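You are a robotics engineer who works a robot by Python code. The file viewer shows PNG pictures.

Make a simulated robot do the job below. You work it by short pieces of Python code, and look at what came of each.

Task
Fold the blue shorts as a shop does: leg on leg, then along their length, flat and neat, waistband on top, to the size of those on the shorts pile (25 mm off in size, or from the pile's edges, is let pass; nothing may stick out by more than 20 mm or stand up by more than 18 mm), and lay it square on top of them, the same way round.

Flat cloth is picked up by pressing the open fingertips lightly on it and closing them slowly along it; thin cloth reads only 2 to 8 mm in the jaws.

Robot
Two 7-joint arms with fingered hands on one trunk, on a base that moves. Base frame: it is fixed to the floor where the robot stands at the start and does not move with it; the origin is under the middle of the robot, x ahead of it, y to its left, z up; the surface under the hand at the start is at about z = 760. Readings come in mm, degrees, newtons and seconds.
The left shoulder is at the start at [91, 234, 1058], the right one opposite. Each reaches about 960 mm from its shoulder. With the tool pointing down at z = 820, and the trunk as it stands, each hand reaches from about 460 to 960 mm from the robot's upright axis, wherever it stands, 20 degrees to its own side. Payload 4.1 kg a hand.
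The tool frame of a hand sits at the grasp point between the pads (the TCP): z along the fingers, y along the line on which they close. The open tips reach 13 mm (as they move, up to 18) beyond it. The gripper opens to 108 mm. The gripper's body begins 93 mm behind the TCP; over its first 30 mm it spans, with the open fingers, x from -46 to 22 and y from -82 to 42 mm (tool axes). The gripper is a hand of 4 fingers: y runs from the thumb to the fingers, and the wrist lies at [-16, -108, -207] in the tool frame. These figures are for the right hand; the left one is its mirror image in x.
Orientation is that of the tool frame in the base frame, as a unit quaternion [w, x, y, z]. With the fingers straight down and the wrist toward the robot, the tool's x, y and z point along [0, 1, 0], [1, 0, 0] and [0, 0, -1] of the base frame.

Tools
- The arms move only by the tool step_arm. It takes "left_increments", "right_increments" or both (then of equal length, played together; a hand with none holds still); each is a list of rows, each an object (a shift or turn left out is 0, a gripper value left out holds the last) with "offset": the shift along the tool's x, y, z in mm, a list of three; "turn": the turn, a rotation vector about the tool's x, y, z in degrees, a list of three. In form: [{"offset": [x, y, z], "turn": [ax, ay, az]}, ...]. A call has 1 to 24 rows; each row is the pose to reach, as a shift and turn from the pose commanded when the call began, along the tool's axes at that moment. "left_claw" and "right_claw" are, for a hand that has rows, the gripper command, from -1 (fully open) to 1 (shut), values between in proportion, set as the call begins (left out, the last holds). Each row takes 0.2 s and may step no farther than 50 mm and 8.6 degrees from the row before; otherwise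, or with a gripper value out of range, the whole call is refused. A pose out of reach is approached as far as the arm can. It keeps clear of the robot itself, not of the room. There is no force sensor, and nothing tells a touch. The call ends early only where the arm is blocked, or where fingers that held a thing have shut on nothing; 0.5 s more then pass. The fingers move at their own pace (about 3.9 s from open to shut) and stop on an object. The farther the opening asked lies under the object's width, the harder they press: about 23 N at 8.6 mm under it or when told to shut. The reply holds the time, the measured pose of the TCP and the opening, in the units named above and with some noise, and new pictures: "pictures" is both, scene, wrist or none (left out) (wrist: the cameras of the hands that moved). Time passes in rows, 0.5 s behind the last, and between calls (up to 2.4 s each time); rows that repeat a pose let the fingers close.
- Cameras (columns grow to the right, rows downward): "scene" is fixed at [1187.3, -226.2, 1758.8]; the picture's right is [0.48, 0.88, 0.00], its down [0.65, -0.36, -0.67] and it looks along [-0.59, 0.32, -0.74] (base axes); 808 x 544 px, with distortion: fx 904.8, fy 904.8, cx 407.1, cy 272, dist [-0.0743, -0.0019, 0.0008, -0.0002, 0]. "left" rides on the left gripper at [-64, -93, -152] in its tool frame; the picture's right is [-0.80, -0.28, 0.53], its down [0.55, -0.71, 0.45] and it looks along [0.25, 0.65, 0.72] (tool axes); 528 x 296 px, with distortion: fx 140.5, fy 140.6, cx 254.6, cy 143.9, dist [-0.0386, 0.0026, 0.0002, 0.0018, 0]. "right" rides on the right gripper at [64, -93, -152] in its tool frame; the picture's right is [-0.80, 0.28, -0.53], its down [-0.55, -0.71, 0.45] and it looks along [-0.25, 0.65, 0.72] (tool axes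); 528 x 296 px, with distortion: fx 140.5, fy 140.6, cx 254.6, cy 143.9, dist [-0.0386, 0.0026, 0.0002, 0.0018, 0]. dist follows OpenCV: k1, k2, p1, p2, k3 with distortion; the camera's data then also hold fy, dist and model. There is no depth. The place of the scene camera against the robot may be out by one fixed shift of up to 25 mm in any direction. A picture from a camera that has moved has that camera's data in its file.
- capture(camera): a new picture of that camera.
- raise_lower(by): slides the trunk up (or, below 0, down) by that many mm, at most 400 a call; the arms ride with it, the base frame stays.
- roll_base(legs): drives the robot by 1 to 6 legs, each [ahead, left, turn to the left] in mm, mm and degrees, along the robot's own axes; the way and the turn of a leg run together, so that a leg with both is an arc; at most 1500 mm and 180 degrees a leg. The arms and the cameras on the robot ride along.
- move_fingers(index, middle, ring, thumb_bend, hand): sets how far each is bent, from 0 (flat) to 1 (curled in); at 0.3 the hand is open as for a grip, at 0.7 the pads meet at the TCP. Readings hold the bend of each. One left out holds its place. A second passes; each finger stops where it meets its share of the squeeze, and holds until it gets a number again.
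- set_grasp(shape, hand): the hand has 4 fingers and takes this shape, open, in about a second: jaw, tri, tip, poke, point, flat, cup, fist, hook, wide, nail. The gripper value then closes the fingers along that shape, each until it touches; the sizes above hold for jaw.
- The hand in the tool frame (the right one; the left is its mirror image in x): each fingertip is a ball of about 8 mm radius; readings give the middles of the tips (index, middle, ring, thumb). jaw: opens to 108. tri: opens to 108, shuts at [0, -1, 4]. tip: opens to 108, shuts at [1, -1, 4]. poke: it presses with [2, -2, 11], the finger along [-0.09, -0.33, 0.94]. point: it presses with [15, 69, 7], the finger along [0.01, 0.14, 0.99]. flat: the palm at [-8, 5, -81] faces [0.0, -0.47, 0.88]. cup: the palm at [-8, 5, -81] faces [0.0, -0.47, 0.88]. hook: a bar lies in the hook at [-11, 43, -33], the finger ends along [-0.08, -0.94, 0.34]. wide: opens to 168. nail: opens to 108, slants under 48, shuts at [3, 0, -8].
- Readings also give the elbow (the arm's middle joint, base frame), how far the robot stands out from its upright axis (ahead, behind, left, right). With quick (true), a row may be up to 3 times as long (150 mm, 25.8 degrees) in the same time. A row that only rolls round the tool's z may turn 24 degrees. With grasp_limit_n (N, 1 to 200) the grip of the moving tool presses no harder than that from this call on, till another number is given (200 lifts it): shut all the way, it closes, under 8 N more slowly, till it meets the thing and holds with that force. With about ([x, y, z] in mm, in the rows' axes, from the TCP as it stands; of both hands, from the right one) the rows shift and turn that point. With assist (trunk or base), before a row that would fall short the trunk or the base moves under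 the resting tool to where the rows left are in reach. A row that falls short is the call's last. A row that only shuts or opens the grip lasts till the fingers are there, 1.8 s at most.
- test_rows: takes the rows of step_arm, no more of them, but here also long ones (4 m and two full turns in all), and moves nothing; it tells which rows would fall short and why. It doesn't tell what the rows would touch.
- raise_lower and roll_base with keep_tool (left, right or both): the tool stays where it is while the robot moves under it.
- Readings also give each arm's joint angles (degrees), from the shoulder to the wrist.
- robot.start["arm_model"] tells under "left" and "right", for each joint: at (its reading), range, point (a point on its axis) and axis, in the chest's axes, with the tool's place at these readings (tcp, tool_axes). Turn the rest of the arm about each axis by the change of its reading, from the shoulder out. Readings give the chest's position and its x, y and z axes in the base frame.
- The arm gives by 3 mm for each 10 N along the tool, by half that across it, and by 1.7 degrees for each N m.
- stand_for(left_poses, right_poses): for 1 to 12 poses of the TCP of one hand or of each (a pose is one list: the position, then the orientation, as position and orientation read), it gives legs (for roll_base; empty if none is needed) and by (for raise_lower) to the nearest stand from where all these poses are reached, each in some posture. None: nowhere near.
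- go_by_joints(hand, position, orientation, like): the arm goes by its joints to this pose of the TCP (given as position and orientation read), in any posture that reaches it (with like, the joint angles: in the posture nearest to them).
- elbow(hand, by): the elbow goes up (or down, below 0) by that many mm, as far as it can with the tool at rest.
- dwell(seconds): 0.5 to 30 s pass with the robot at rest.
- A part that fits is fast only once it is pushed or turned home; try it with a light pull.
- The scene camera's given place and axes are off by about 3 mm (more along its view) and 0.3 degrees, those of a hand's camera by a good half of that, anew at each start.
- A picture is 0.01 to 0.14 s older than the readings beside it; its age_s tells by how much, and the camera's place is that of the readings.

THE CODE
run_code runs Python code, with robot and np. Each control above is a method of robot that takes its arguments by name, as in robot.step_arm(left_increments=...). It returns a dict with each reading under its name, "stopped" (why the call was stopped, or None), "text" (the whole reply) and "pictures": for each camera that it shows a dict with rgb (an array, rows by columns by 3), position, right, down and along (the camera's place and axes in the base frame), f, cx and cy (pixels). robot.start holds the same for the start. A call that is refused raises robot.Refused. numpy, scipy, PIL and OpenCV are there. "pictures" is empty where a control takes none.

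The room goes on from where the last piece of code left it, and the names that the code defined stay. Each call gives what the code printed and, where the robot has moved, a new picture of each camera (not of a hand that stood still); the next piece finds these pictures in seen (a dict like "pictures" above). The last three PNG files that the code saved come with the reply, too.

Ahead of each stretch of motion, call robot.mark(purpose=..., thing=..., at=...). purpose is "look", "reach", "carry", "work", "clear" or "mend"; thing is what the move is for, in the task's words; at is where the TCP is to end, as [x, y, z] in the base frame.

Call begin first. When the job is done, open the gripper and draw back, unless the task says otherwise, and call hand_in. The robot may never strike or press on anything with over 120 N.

Request:
begin()

```text
The code runs in /workdir/runs/start0.
t: 0.0
left_position: [559.6, 287.4, 1096.3]
left_orientation: [0.001, 0.706, 0.708, 0.009]
left_width: 107.8
left_shape: jaw
left_bend: [0.3, 0.3, 0.3, 0.3]
left_fingertips: [[-8.9, 60.3, 3.9], [9.7, 62.6, 3.7], [28.3, 61.9, 0.1], [7.2, -60.7, 2.7]]
left_joint angles: [80.0, 76.4, -37.6, 128.3, 82.9, -99.7, 67.2]
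left_elbow: [304.9, 542.0, 1142.0]
right_position: [517.7, -210.9, 1102.1]
right_orientation: [0.007, 0.709, 0.705, -0.004]
right_width: 108.0
right_shape: jaw
right_bend: [0.3, 0.3, 0.3, 0.3]
right_fingertips: [[9.0, 60.9, 3.7], [-9.9, 62.6, 3.9], [-27.8, 61.7, 0.6], [-6.4, -61.1, 1.5]]
right_joint angles: [89.3, 78.4, -44.4, 112.6, -93.2, 96.1, -124.8]
right_elbow: [296.0, -537.0, 1177.0]
trunk travel left (down, up): [-548.0, 392.0]
robot x, y, heading: [0.4, 0.8, -0.3]
stands out: [640.0, 290.0, 640.0, 590.0]
chest position: [3.8, 20.9, 1044.3]
chest axes: [[1.0, -0.0001, -0.0036], [0.0, 0.9998, -0.0201], [0.0036, 0.0201, 0.9998]]
at 0 s; pictures: scene, right, left
```

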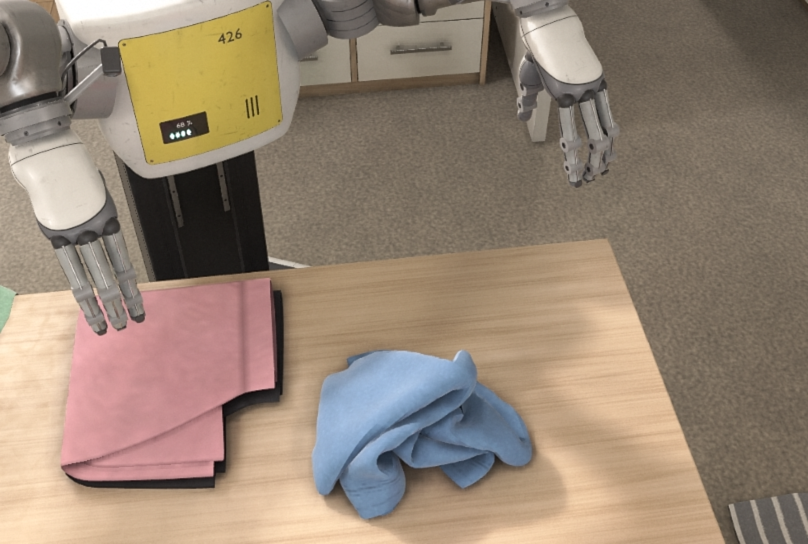

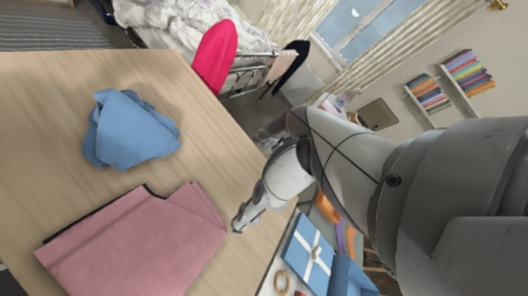

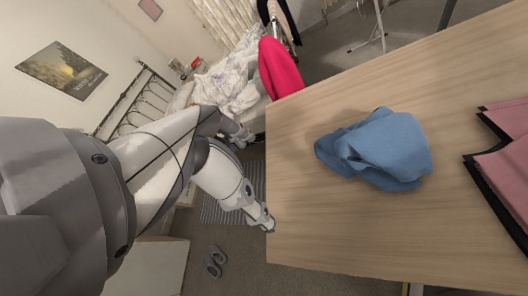

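```python
import cv2, os
from PIL import Image
print(robot.start.keys())
for k,v in robot.start['pictures'].items():
    print(k,{a:(b if a!='rgb' else b.shape) for a,b in v.items()})
print(robot.start['arm_model'])
def save(name,img,s=1):
    if s!=1: img=cv2.resize(img,None,fx=s,fy=s,interpolation=cv2.INTER_CUBIC)
    Image.fromarray(img).save(name)
P0=robot.start['pictures']
save('a.png',P0['scene']['rgb'][250:544,30:560],3)
save('b.png',P0['right']['rgb'][:,:300],4)
save('c.png',P0['left']['rgb'][:,250:],4)
print(os.getcwd())
```

```text
dict_keys(['stopped', 'text', 't', 'left_position', 'left_orientation', 'left_width', 'left_shape', 'left_bend', 'left_fingertips', 'left_joint angles', 'left_elbow', 'right_position', 'right_orientation', 'right_width', 'right_shape', 'right_bend', 'right_fingertips', 'right_joint angles', 'right_elbow', 'trunk travel left (down, up)', 'robot x, y, heading', 'stands out', 'chest position', 'chest axes', 'pictures', 'arm_model'])
scene {'position': array([1187.3, -226.2, 1758.8]), 'right': array([0.481 , 0.8767, 0.    ]), 'down': array([ 0.6495, -0.3563, -0.6717]), 'along': array([-0.5889,  0.3231, -0.7408]), 'f': 904.8, 'cx': 407.1, 'cy': 272.0, 'fy': 904.8, 'dist': array([-0.0743, -0.0019,  0.0008, -0.0002,  0.    ]), 'model': 'radial', 'age_s': 0.036, 'rgb': (544, 808, 3)}
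right {'position': array([ 424.5, -142.7, 1252.8]), 'right': array([ 0.2767, -0.7897,  0.5477]), 'down': array([-0.7042, -0.5544, -0.4436]), 'along': array([ 0.654 , -0.2629, -0.7094]), 'f': 140.5, 'cx': 254.6, 'cy': 143.9, 'fy': 140.6, 'dist': array([-0.0386,  0.0026,  0.0002,  0.0018,  0.    ]), 'model': 'radial', 'age_s': 0.022, 'rgb': (296, 528, 3)}
left {'position': array([ 464.3,  220.8, 1246.5]), 'right': array([-0.2703, -0.7934, -0.5455]), 'down': array([-0.702 ,  0.5502, -0.4522]), 'along': array([ 0.6589,  0.2607, -0.7057]), 'f': 140.5, 'cx': 254.6, 'cy': 143.9, 'fy': 140.6, 'dist': array([-0.0386,  0.0026,  0.0002,  0.0018,  0.    ]), 'model': 'radial', 'age_s': 0.051, 'rgb': (296, 528, 3)}
{'left': {'at': [80.0, 76.43, -37.62, 128.33, 82.88, -99.73, 67.19], 'range': [[-66.0, 170.0], [-23.0, 147.0], [-147.0, 147.0], [2.0, 144.0], [-164.0, 164.0], [-115.0, 115.0], [-172.0, 172.0]], 'point': [[66.3, 144.8, 0.6], [87.6, 212.7, 19.3], [145.4, 309.6, 40.8], [300.7, 519.5, 108.8], [347.0, 432.6, 158.3], [439.0, 248.3, 268.9], [473.0, 250.7, 225.7]], 'axis': [[0.0011, -0.9492, -0.3146], [0.1702, -0.3099, 0.9354], [-0.5029, -0.8437, -0.1879], [0.5673, -0.1581, -0.8082], [-0.1997, 0.9257, -0.3213], [-0.7225, -0.3606, -0.5898], [-0.6186, -0.0438, 0.7845]], 'slides': [False, False, False, False, False, False, False], 'tcp': [551.6, 243.3, 63.7], 'tool_axes': [[-0.0044, 0.9986, 0.0522], [0.9998, 0.0033, 0.0214], [0.0212, 0.0523, -0.9984]]}, 'right': {'at': [89.3, 78.4, -44.4, 112.62, -93.19, 96.12, -124.8], 'range': [[-66.0, 170.0], [-23.0, 147.0], [-147.0, 147.0], [2.0, 144.0], [-164.0, 164.0], [-115.0, 115.0], [-172.0, 172.0]], 'point': [[66.3, -186.5, -6.0], [88.0, -254.1, 13.2], [143.2, -351.1, 40.6], [291.6, -560.9, 123.0], [354.0, -494.2, 184.8], [398.8, -275.6, 254.3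], [432.4, -274.7, 210.9]], 'axis': [[-0.001, -0.9611, 0.2763], [-0.0088, -0.2763, -0.961], [0.4808, -0.8439, 0.2382], [-0.6203, -0.1353, 0.7726], [0.3872, 0.8038, 0.4517], [-0.6466, 0.586, -0.4885], [0.6122, 0.0166, -0.7905]], 'slides': [False, False, False, False, False, False, False], 'tcp': [509.8, -254.9, 49.3], 'tool_axes': [[0.0047, 0.9997, 0.0246], [0.9999, -0.005, 0.013], [0.0131, 0.0245, -0.9996]]}}
/workdir/runs/start0
at 0 s; pictures: a.png, b.png, c.png
```

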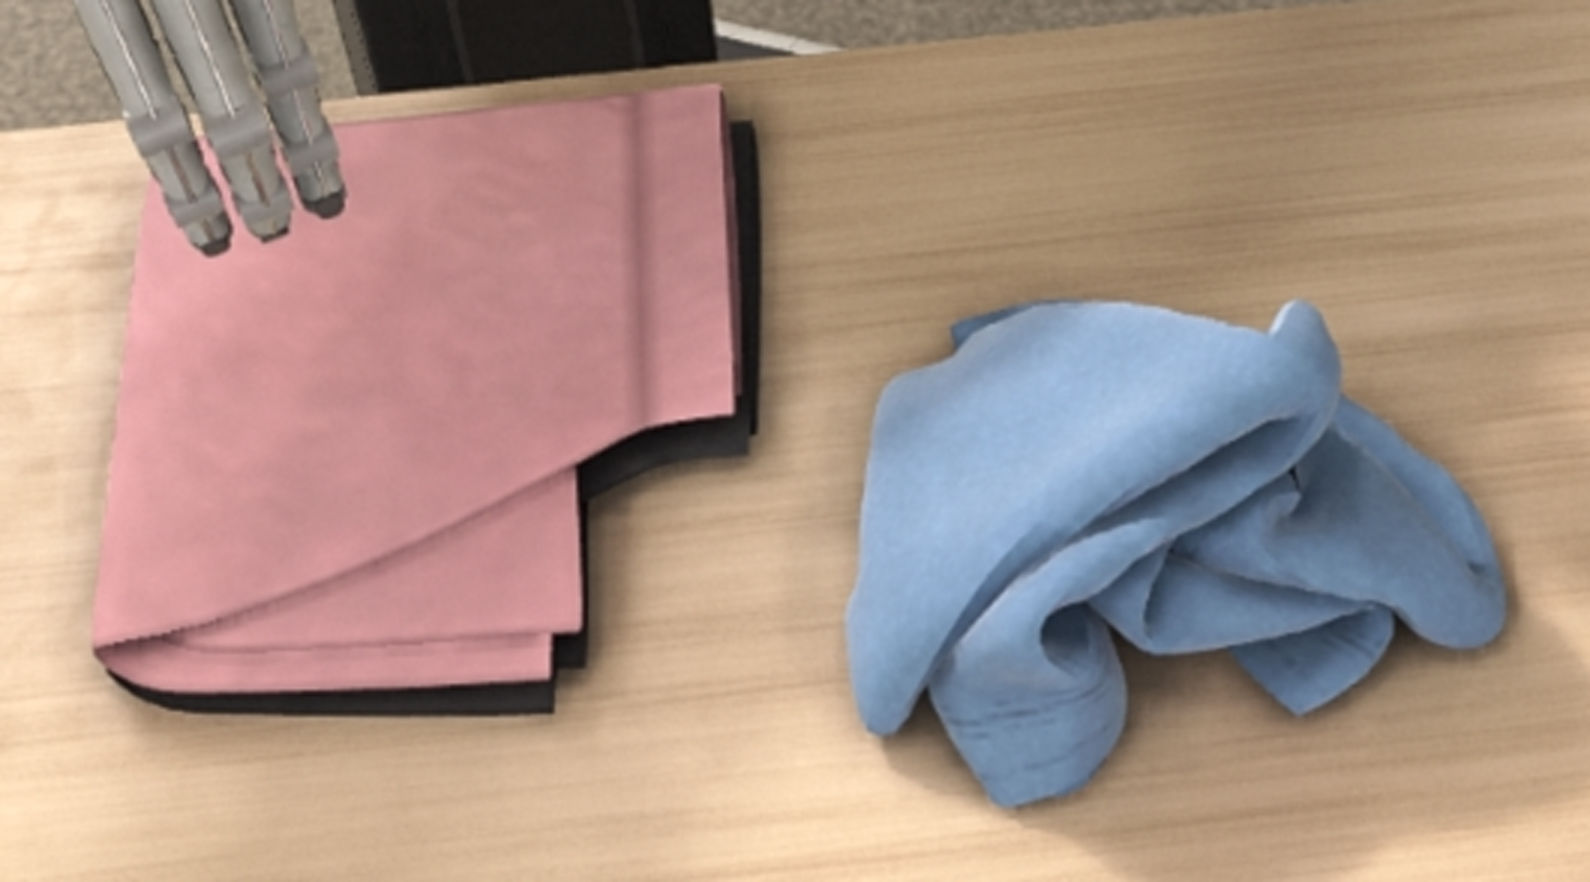

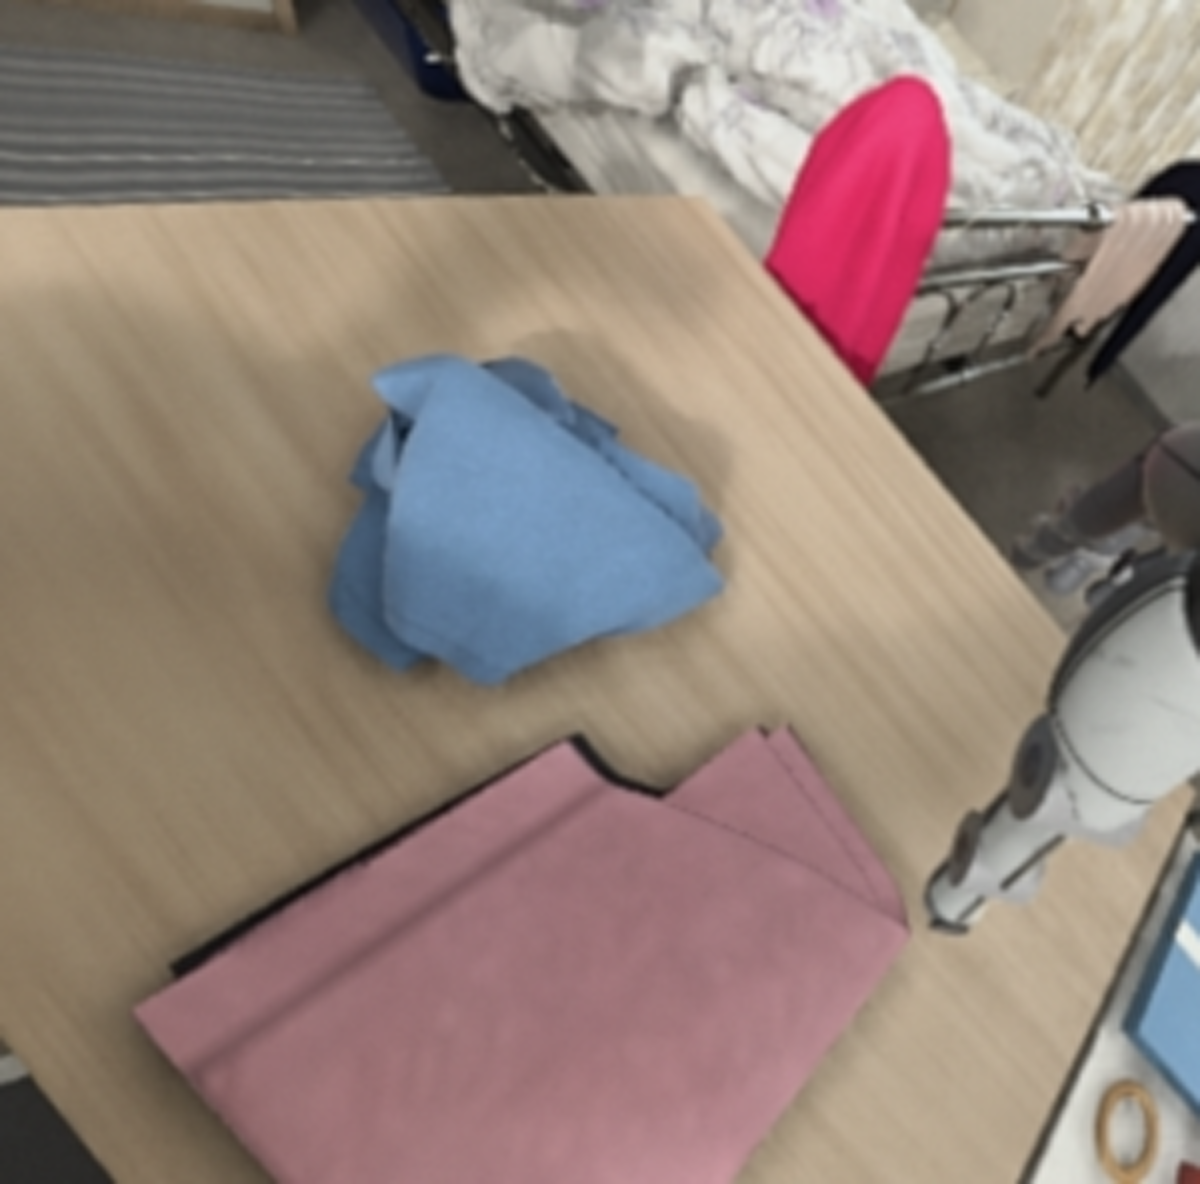

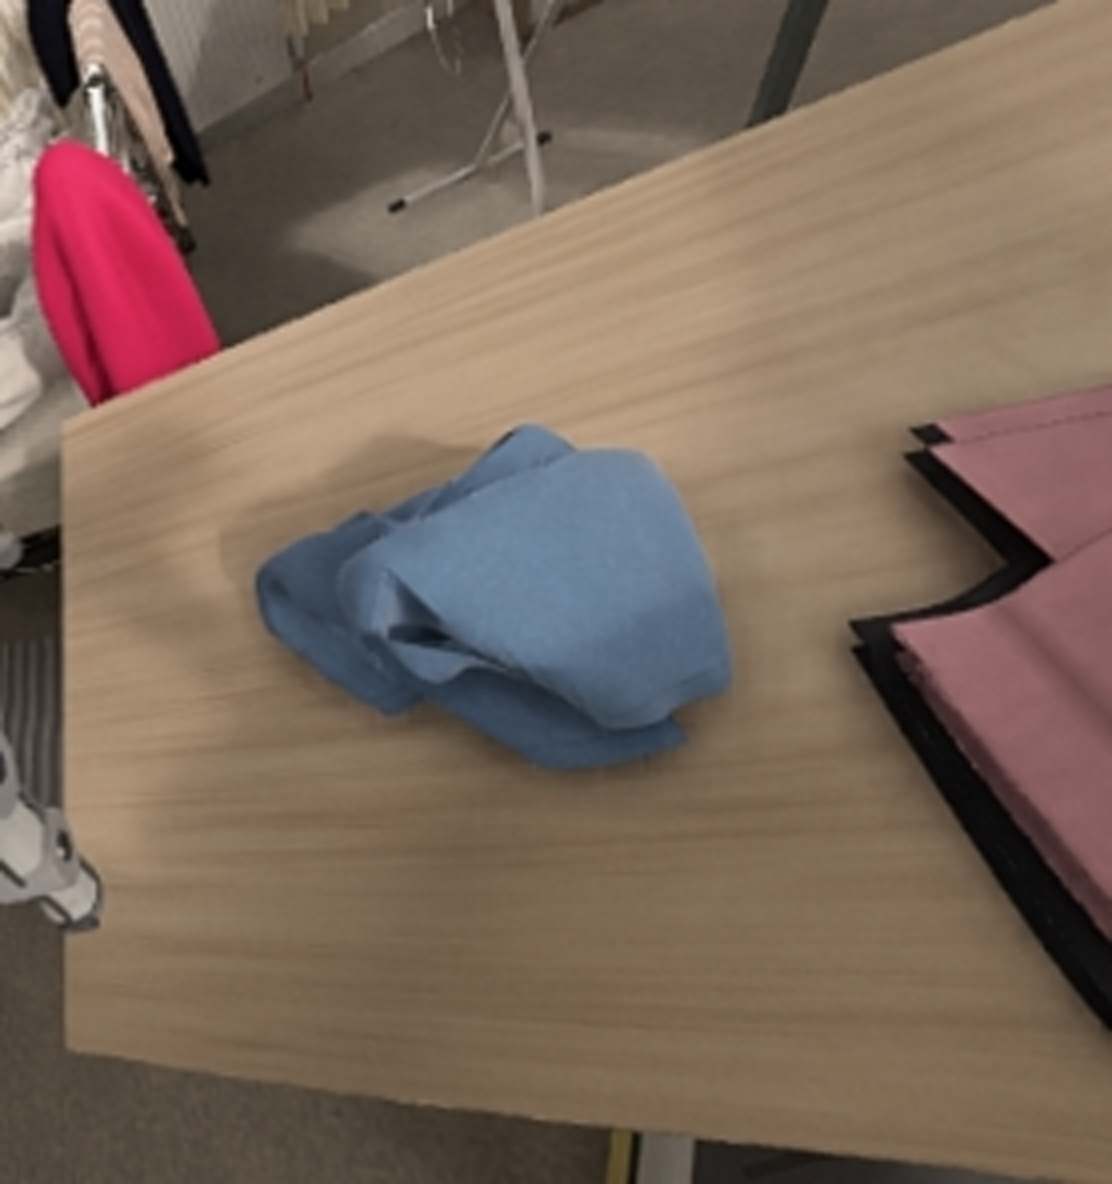

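```python
from scipy.spatial.transform import Rotation as Rot, Slerp
def camR(c):
    R=np.array([c['right'],c['down'],c['along']],float)
    u,s,vt=np.linalg.svd(R); return u@vt
def camK(c): return np.array([[c['f'],0,c['cx']],[0,c.get('fy',c['f']),c['cy']],[0,0,1.]])
SHIFT=np.zeros(3)
def cpos(c):
    return np.array(c['position'],float)+(SHIFT if c['f']>500 else 0)
def proj(c,P):
    P=np.atleast_2d(np.array(P,float)); X=(P-cpos(c))@camR(c).T
    x=X[:,0]/X[:,2]; y=X[:,1]/X[:,2]; k1,k2,p1,p2,k3=c['dist']; r2=x*x+y*y
    d=1+k1*r2+k2*r2**2+k3*r2**3
    xd=x*d+2*p1*x*y+p2*(r2+2*x*x); yd=y*d+p1*(r2+2*y*y)+2*p2*x*y
    uv=np.stack([c['f']*xd+c['cx'],c.get('fy',c['f'])*yd+c['cy']],1)
    uv[(X[:,2]<=0)|(r2>9)]=-1e4
    return uv
def ray(c,uv):
    p=cv2.undistortPointsIter(np.array([[uv]],float),camK(c),np.array(c['dist'],float),None,None,(cv2.TERM_CRITERIA_COUNT,100,0))[0,0]
    d=camR(c).T@np.array([p[0],p[1],1]); return d/np.linalg.norm(d)
def bp(c,uv,z=760):
    d=ray(c,uv); o=cpos(c); return o+d*(z-o[2])/d[2]
def tri(obs):
    A=np.zeros((3,3)); b=np.zeros(3)
    for c,uv in obs:
        d=ray(c,uv); M=np.eye(3)-np.outer(d,d); A+=M; b+=M@cpos(c)
    X=np.linalg.solve(A,b)
    return X,[np.round(np.linalg.norm(np.cross(X-cpos(c),ray(c,uv))),1) for c,uv in obs]
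def top(c,z=760,xr=(250,1150),yr=(-550,600),s=1.2,grid=True):
    # view: up = +x (ahead), left = +y
    xs=np.arange(xr[1],xr[0],-1/s); ys=np.arange(yr[1],yr[0],-1/s)
    X,Y=np.meshgrid(xs,ys,indexing='ij')
    uv=proj(c,np.stack([X.ravel(),Y.ravel(),np.full(X.size,z)],1)).astype(np.float32)
    im=cv2.remap(c['rgb'],uv[:,0].reshape(X.shape),uv[:,1].reshape(X.shape),cv2.INTER_CUBIC)
    if grid:
        ov=im.copy()
        for x in range(int(np.ceil(xr[0]/100))*100,xr[1],100):
            r=int(round((xr[1]-x)*s)); cv2.line(ov,(0,r),(im.shape[1],r),(255,255,0),1)
        for y in range(int(np.ceil(yr[0]/100))*100,yr[1],100):
            q=int(round((yr[1]-y)*s)); cv2.line(ov,(q,0),(q,im.shape[0]),(255,255,0),1)
        im=cv2.addWeighted(ov,.35,im,.65,0)
        for x in range(int(np.ceil(xr[0]/100))*100,xr[1],100):
            cv2.putText(im,str(x),(2,int((xr[1]-x)*s)-2),0,.5,(255,0,0),1)
        for y in range(int(np.ceil(yr[0]/100))*100,yr[1],100):
            cv2.putText(im,str(y),(int((yr[1]-y)*s)+2,14),0,.5,(255,0,0),1)
    return im
save('a.png',top(P0['scene'])); save('b.png',top(P0['right'])); save('c.png',top(P0['left']))
```

```text
at 0 s; pictures: a.png, b.png, c.png
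```

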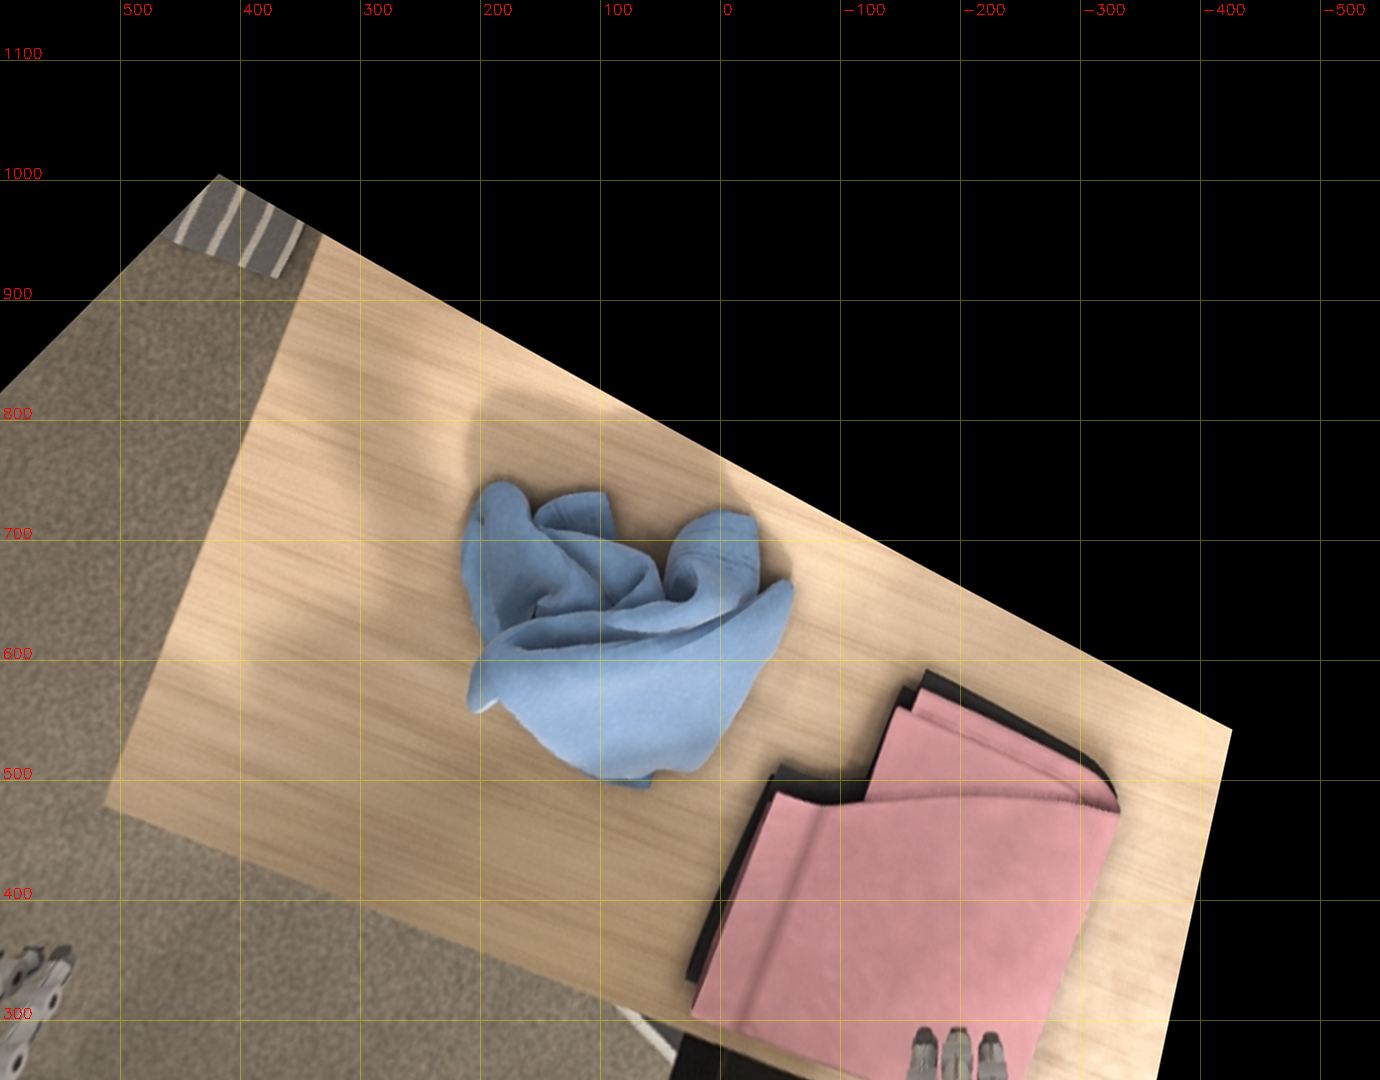

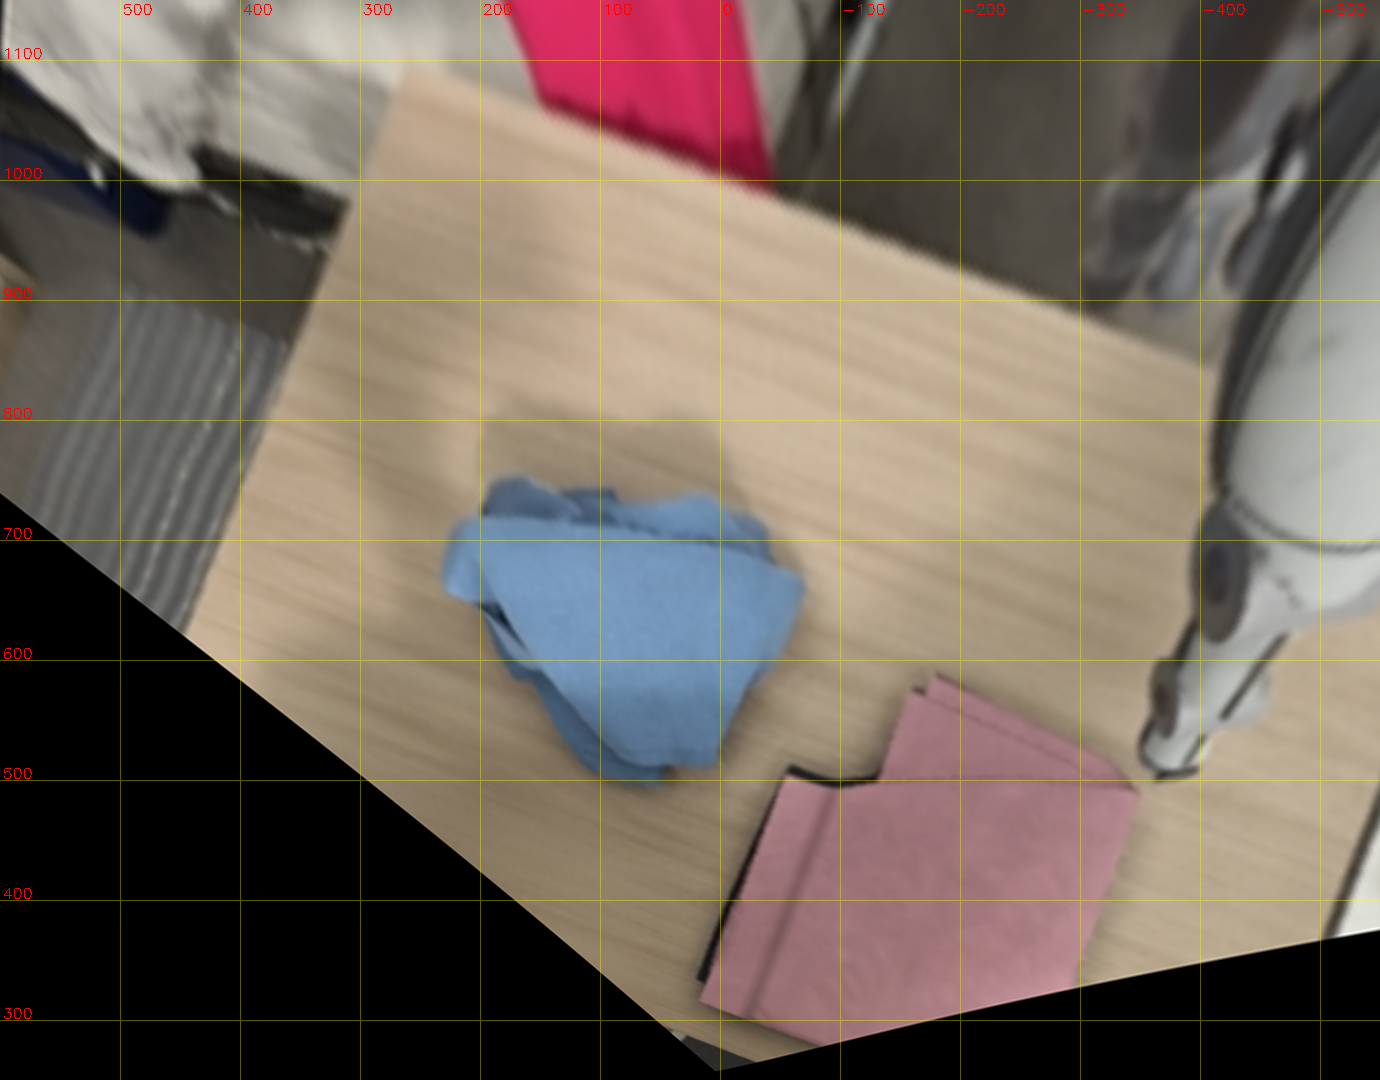

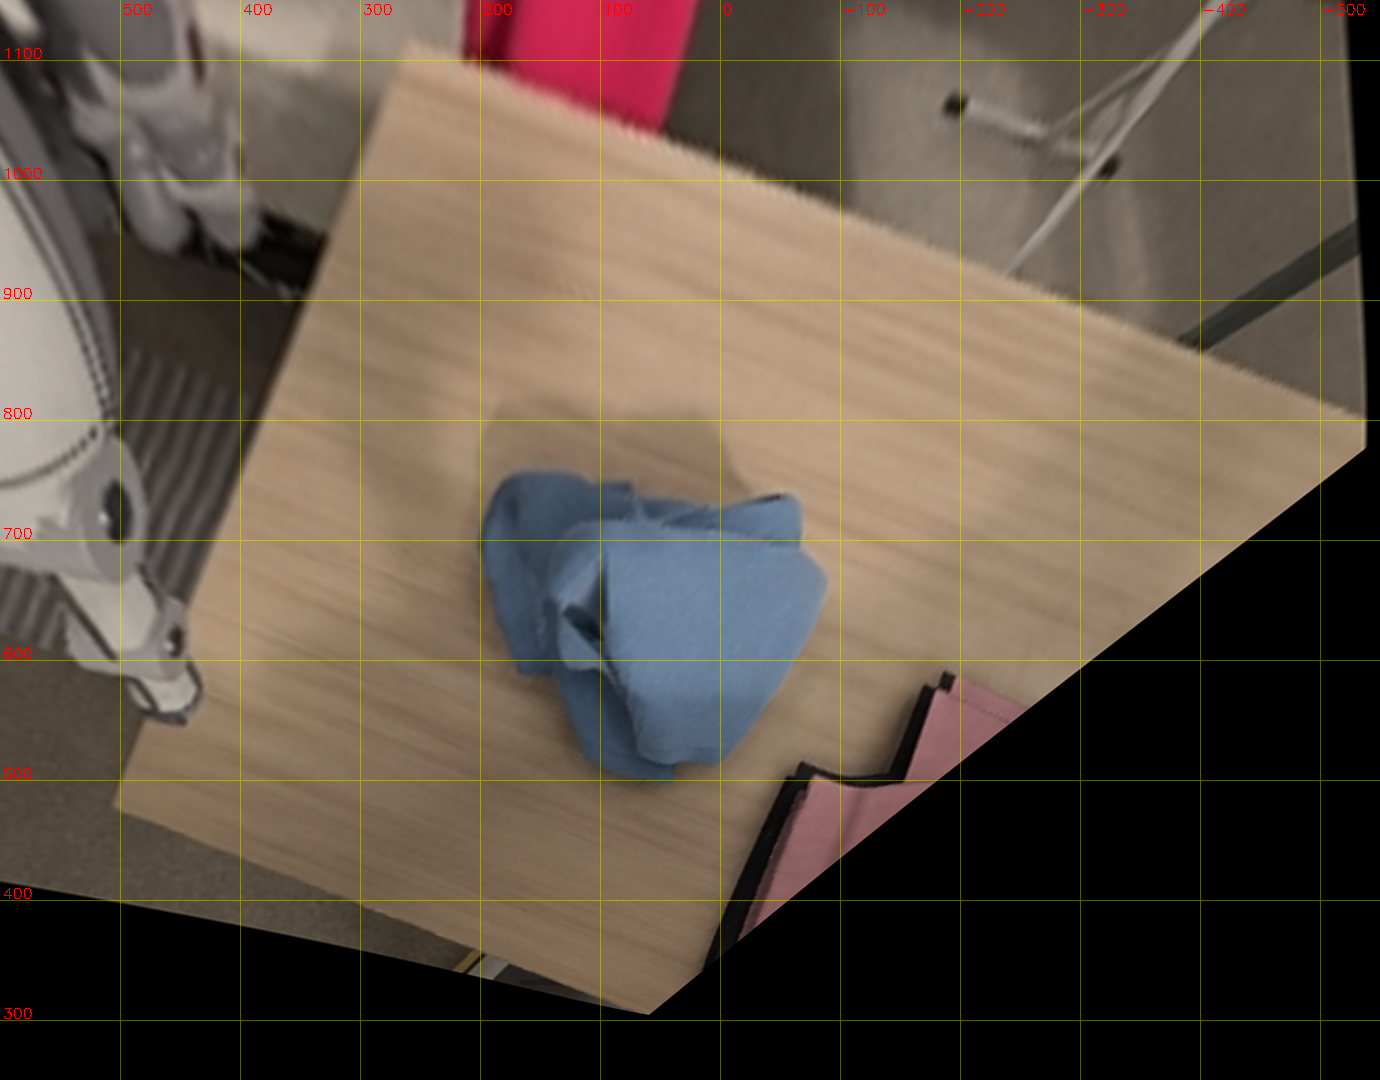

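```python
def cap(cam,n=6):
    acc=None
    for i in range(n):
        r=robot.capture(camera=cam); c=r['pictures'][cam]
        acc=c['rgb'].astype(float) if acc is None else acc+c['rgb']
    c=dict(c); c['rgb']=np.clip(acc/n+.5,0,255).astype(np.uint8); c['t']=r.get('t'); return c
def enh(im,clip=3):
    lab=cv2.cvtColor(im,cv2.COLOR_RGB2LAB); lab[...,0]=cv2.createCLAHE(clip,(3,3)).apply(lab[...,0]); return cv2.cvtColor(lab,cv2.COLOR_LAB2RGB)
S=cap('scene',8); L=cap('left',8); Rr=cap('right',8)
print(S['t'],Rr['t'])
save('a.png',enh(S['rgb'][335:530,300:545]),6)
save('b.png',enh(L['rgb'][95:205,305:445]),9)
save('c.png',enh(Rr['rgb'][75:185,70:195]),9)
```

```text
None None
at 0 s; pictures: a.png, b.png, c.png
```

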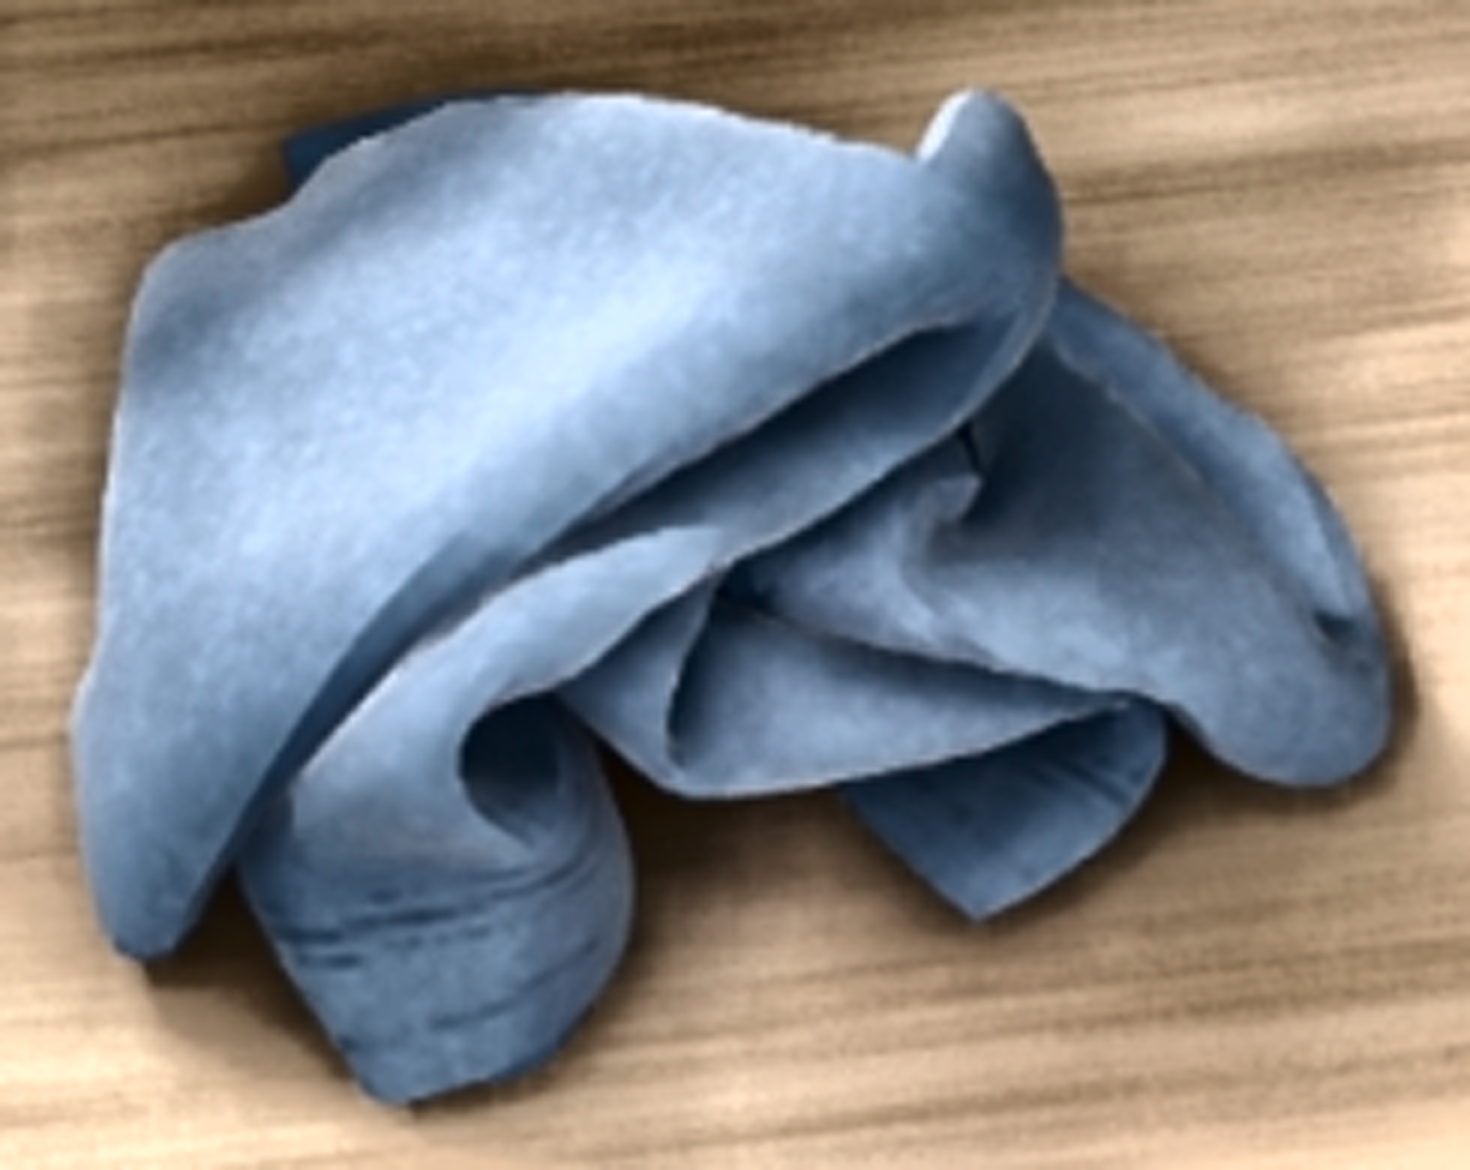

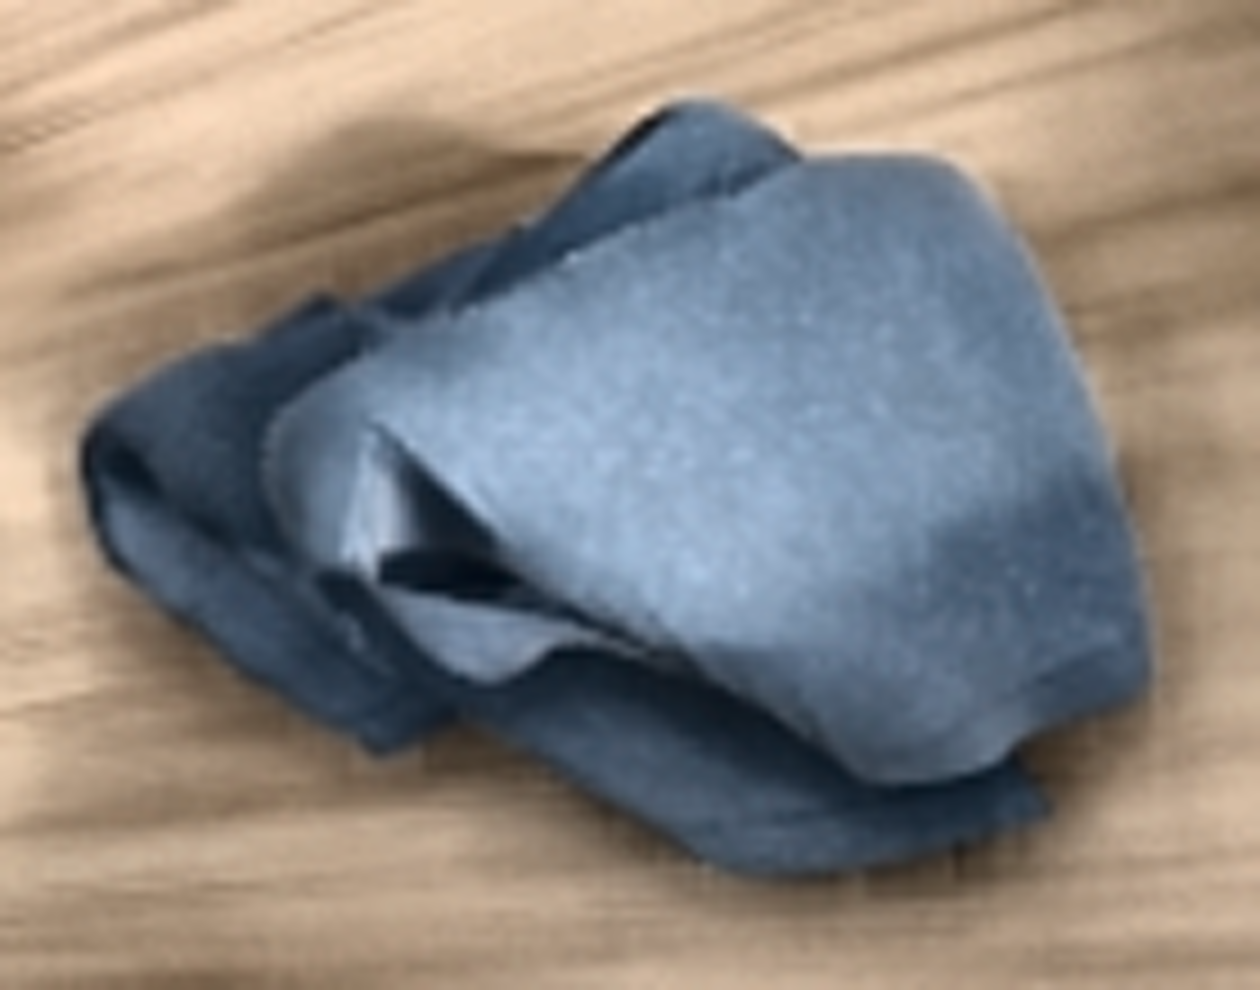

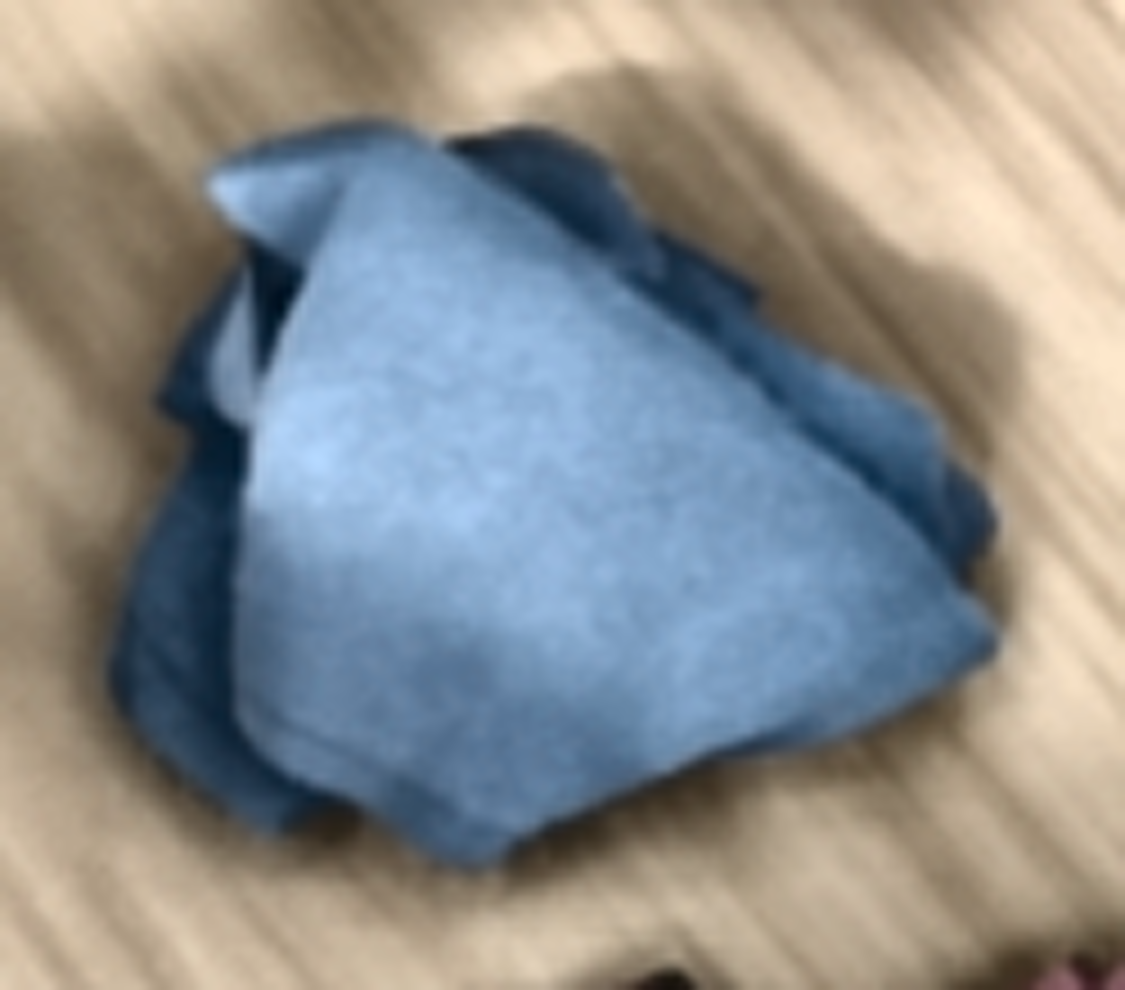

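```python
st=robot.start
def qR(q): return Rot.from_quat([q[1],q[2],q[3],q[0]]).as_matrix()
def Rq(R):
    q=Rot.from_matrix(R).as_quat(); return [q[3],q[0],q[1],q[2]]
def tips(r,h): return np.array(r[h+'_position'])+np.array(r[h+'_fingertips'])@qR(r[h+'_orientation']).T
def draw(c,pts,box,s,col=(255,0,0),e=False):
    x0,y0,x1,y1=box; im=c['rgb'][y0:y1,x0:x1]
    if e: im=enh(im)
    im=cv2.resize(im,None,fx=s,fy=s,interpolation=cv2.INTER_CUBIC)
    if len(pts):
        for u,v in proj(c,pts):
            cv2.circle(im,(int((u-x0+.5)*s),int((v-y0+.5)*s)),3,col,-1)
    return im
a=draw(S,tips(st,'right'),(70,260,170,350),7); b=draw(S,tips(st,'left'),(510,100,620,190),7)
save('a.png',np.hstack([a,b]))
print(proj(S,tips(st,'right')),proj(S,tips(st,'left')))
save('b.png',top(S,0,(-1500,1200),(-1000,2000),.4)); save('c.png',top(L,0,(-500,2200),(-1000,2000),.4))
```

```text
[[121.69113403 313.75677207]
 [102.88542148 322.22016281]
 [ 83.22596311 326.15204504]
 [ 73.22845464 237.43616202]] [[561.70705603 179.81232886]
 [576.70157013 175.31552891]
 [590.30427157 166.99466921]
 [513.01745374 115.48544021]]
at 0 s; pictures: a.png, b.png, c.png
```

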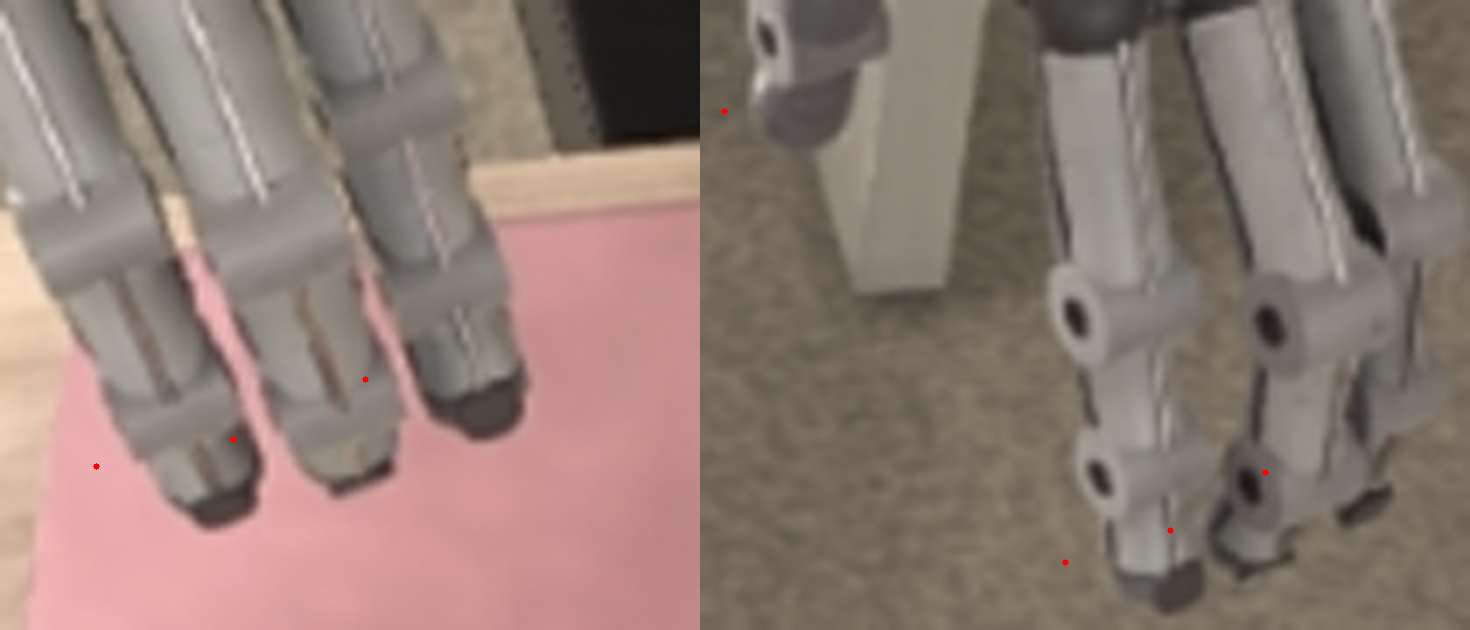

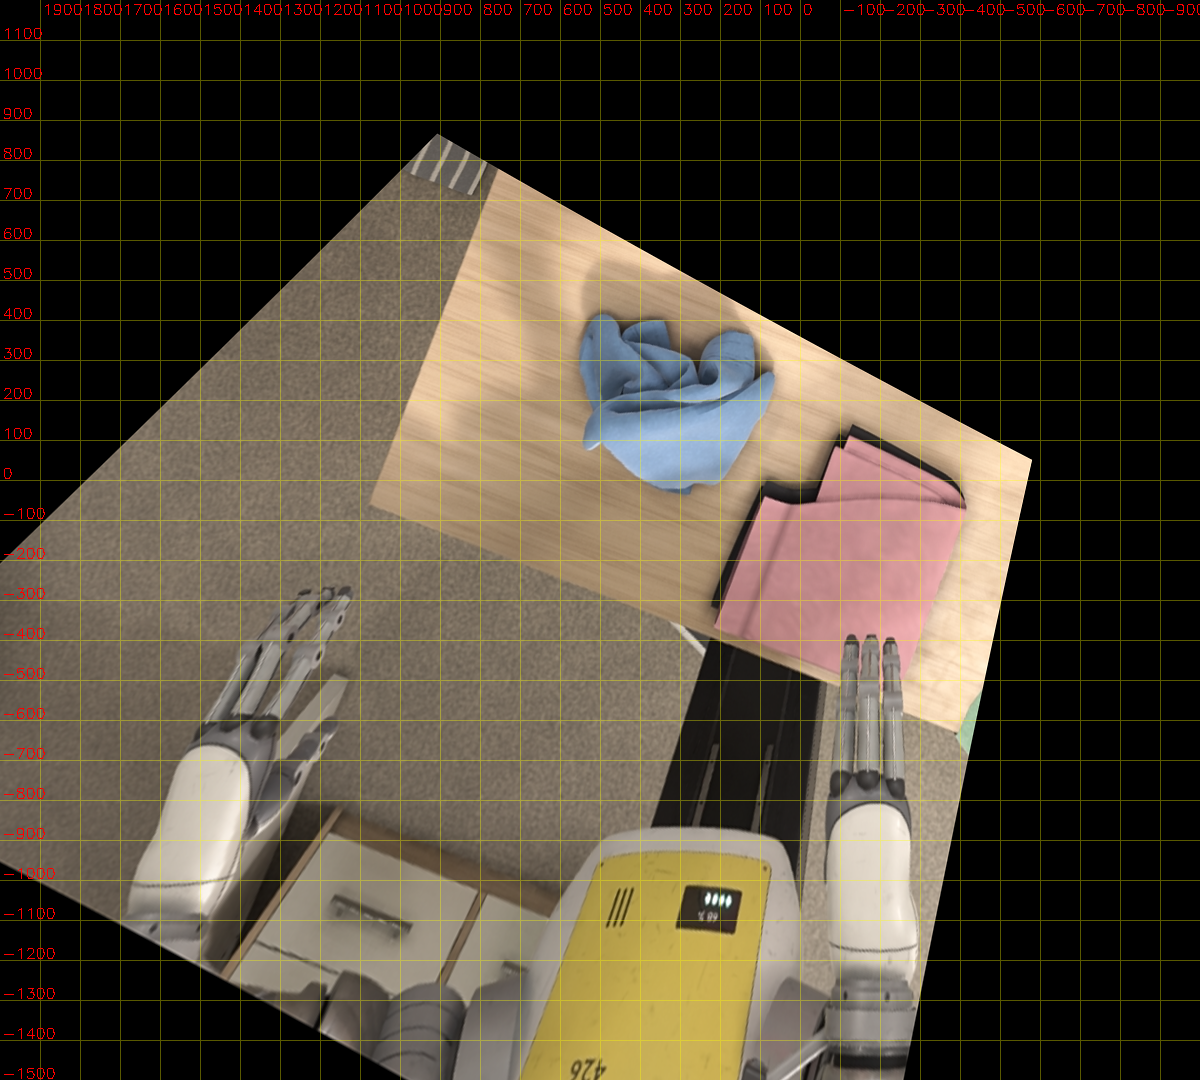

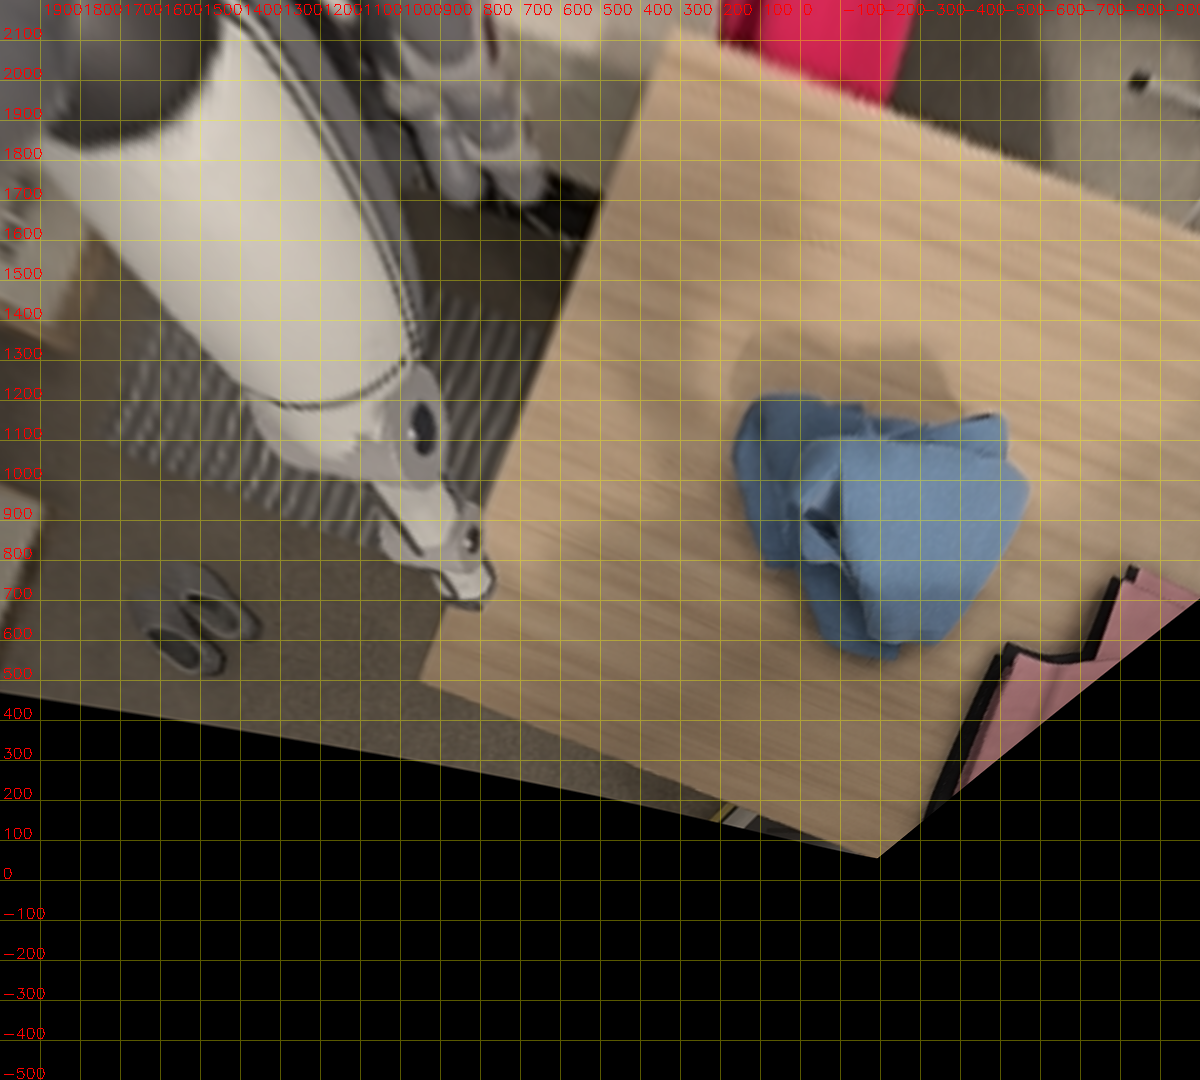

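```python
def zoom(c,box,s,step=10,e=False,pts=None):
    x0,y0,x1,y1=box; im=c['rgb'][y0:y1,x0:x1]
    if e: im=enh(im)
    im=cv2.resize(im,None,fx=s,fy=s,interpolation=cv2.INTER_CUBIC).copy()
    for x in range(int(np.ceil(x0/step))*step,x1,step):
        X=int((x-x0+.5)*s); cv2.line(im,(X,0),(X,8),(255,255,0),1); cv2.putText(im,str(x),(X-12,20),0,.4,(255,255,0),1)
    for y in range(int(np.ceil(y0/step))*step,y1,step):
        Y=int((y-y0+.5)*s); cv2.line(im,(0,Y),(8,Y),(255,255,0),1); cv2.putText(im,str(y),(10,Y+4),0,.4,(255,255,0),1)
    if pts is not None:
        for u,v in proj(c,pts): cv2.circle(im,(int((u-x0+.5)*s),int((v-y0+.5)*s)),3,(255,0,0),-1)
    return im
save('a.png',zoom(S,(50,265,300,500),5,20)); save('b.png',zoom(L,(400,90,528,270),7)); save('c.png',zoom(Rr,(20,160,240,296),6))
```

```text
at 0 s; pictures: a.png, b.png, c.png
```

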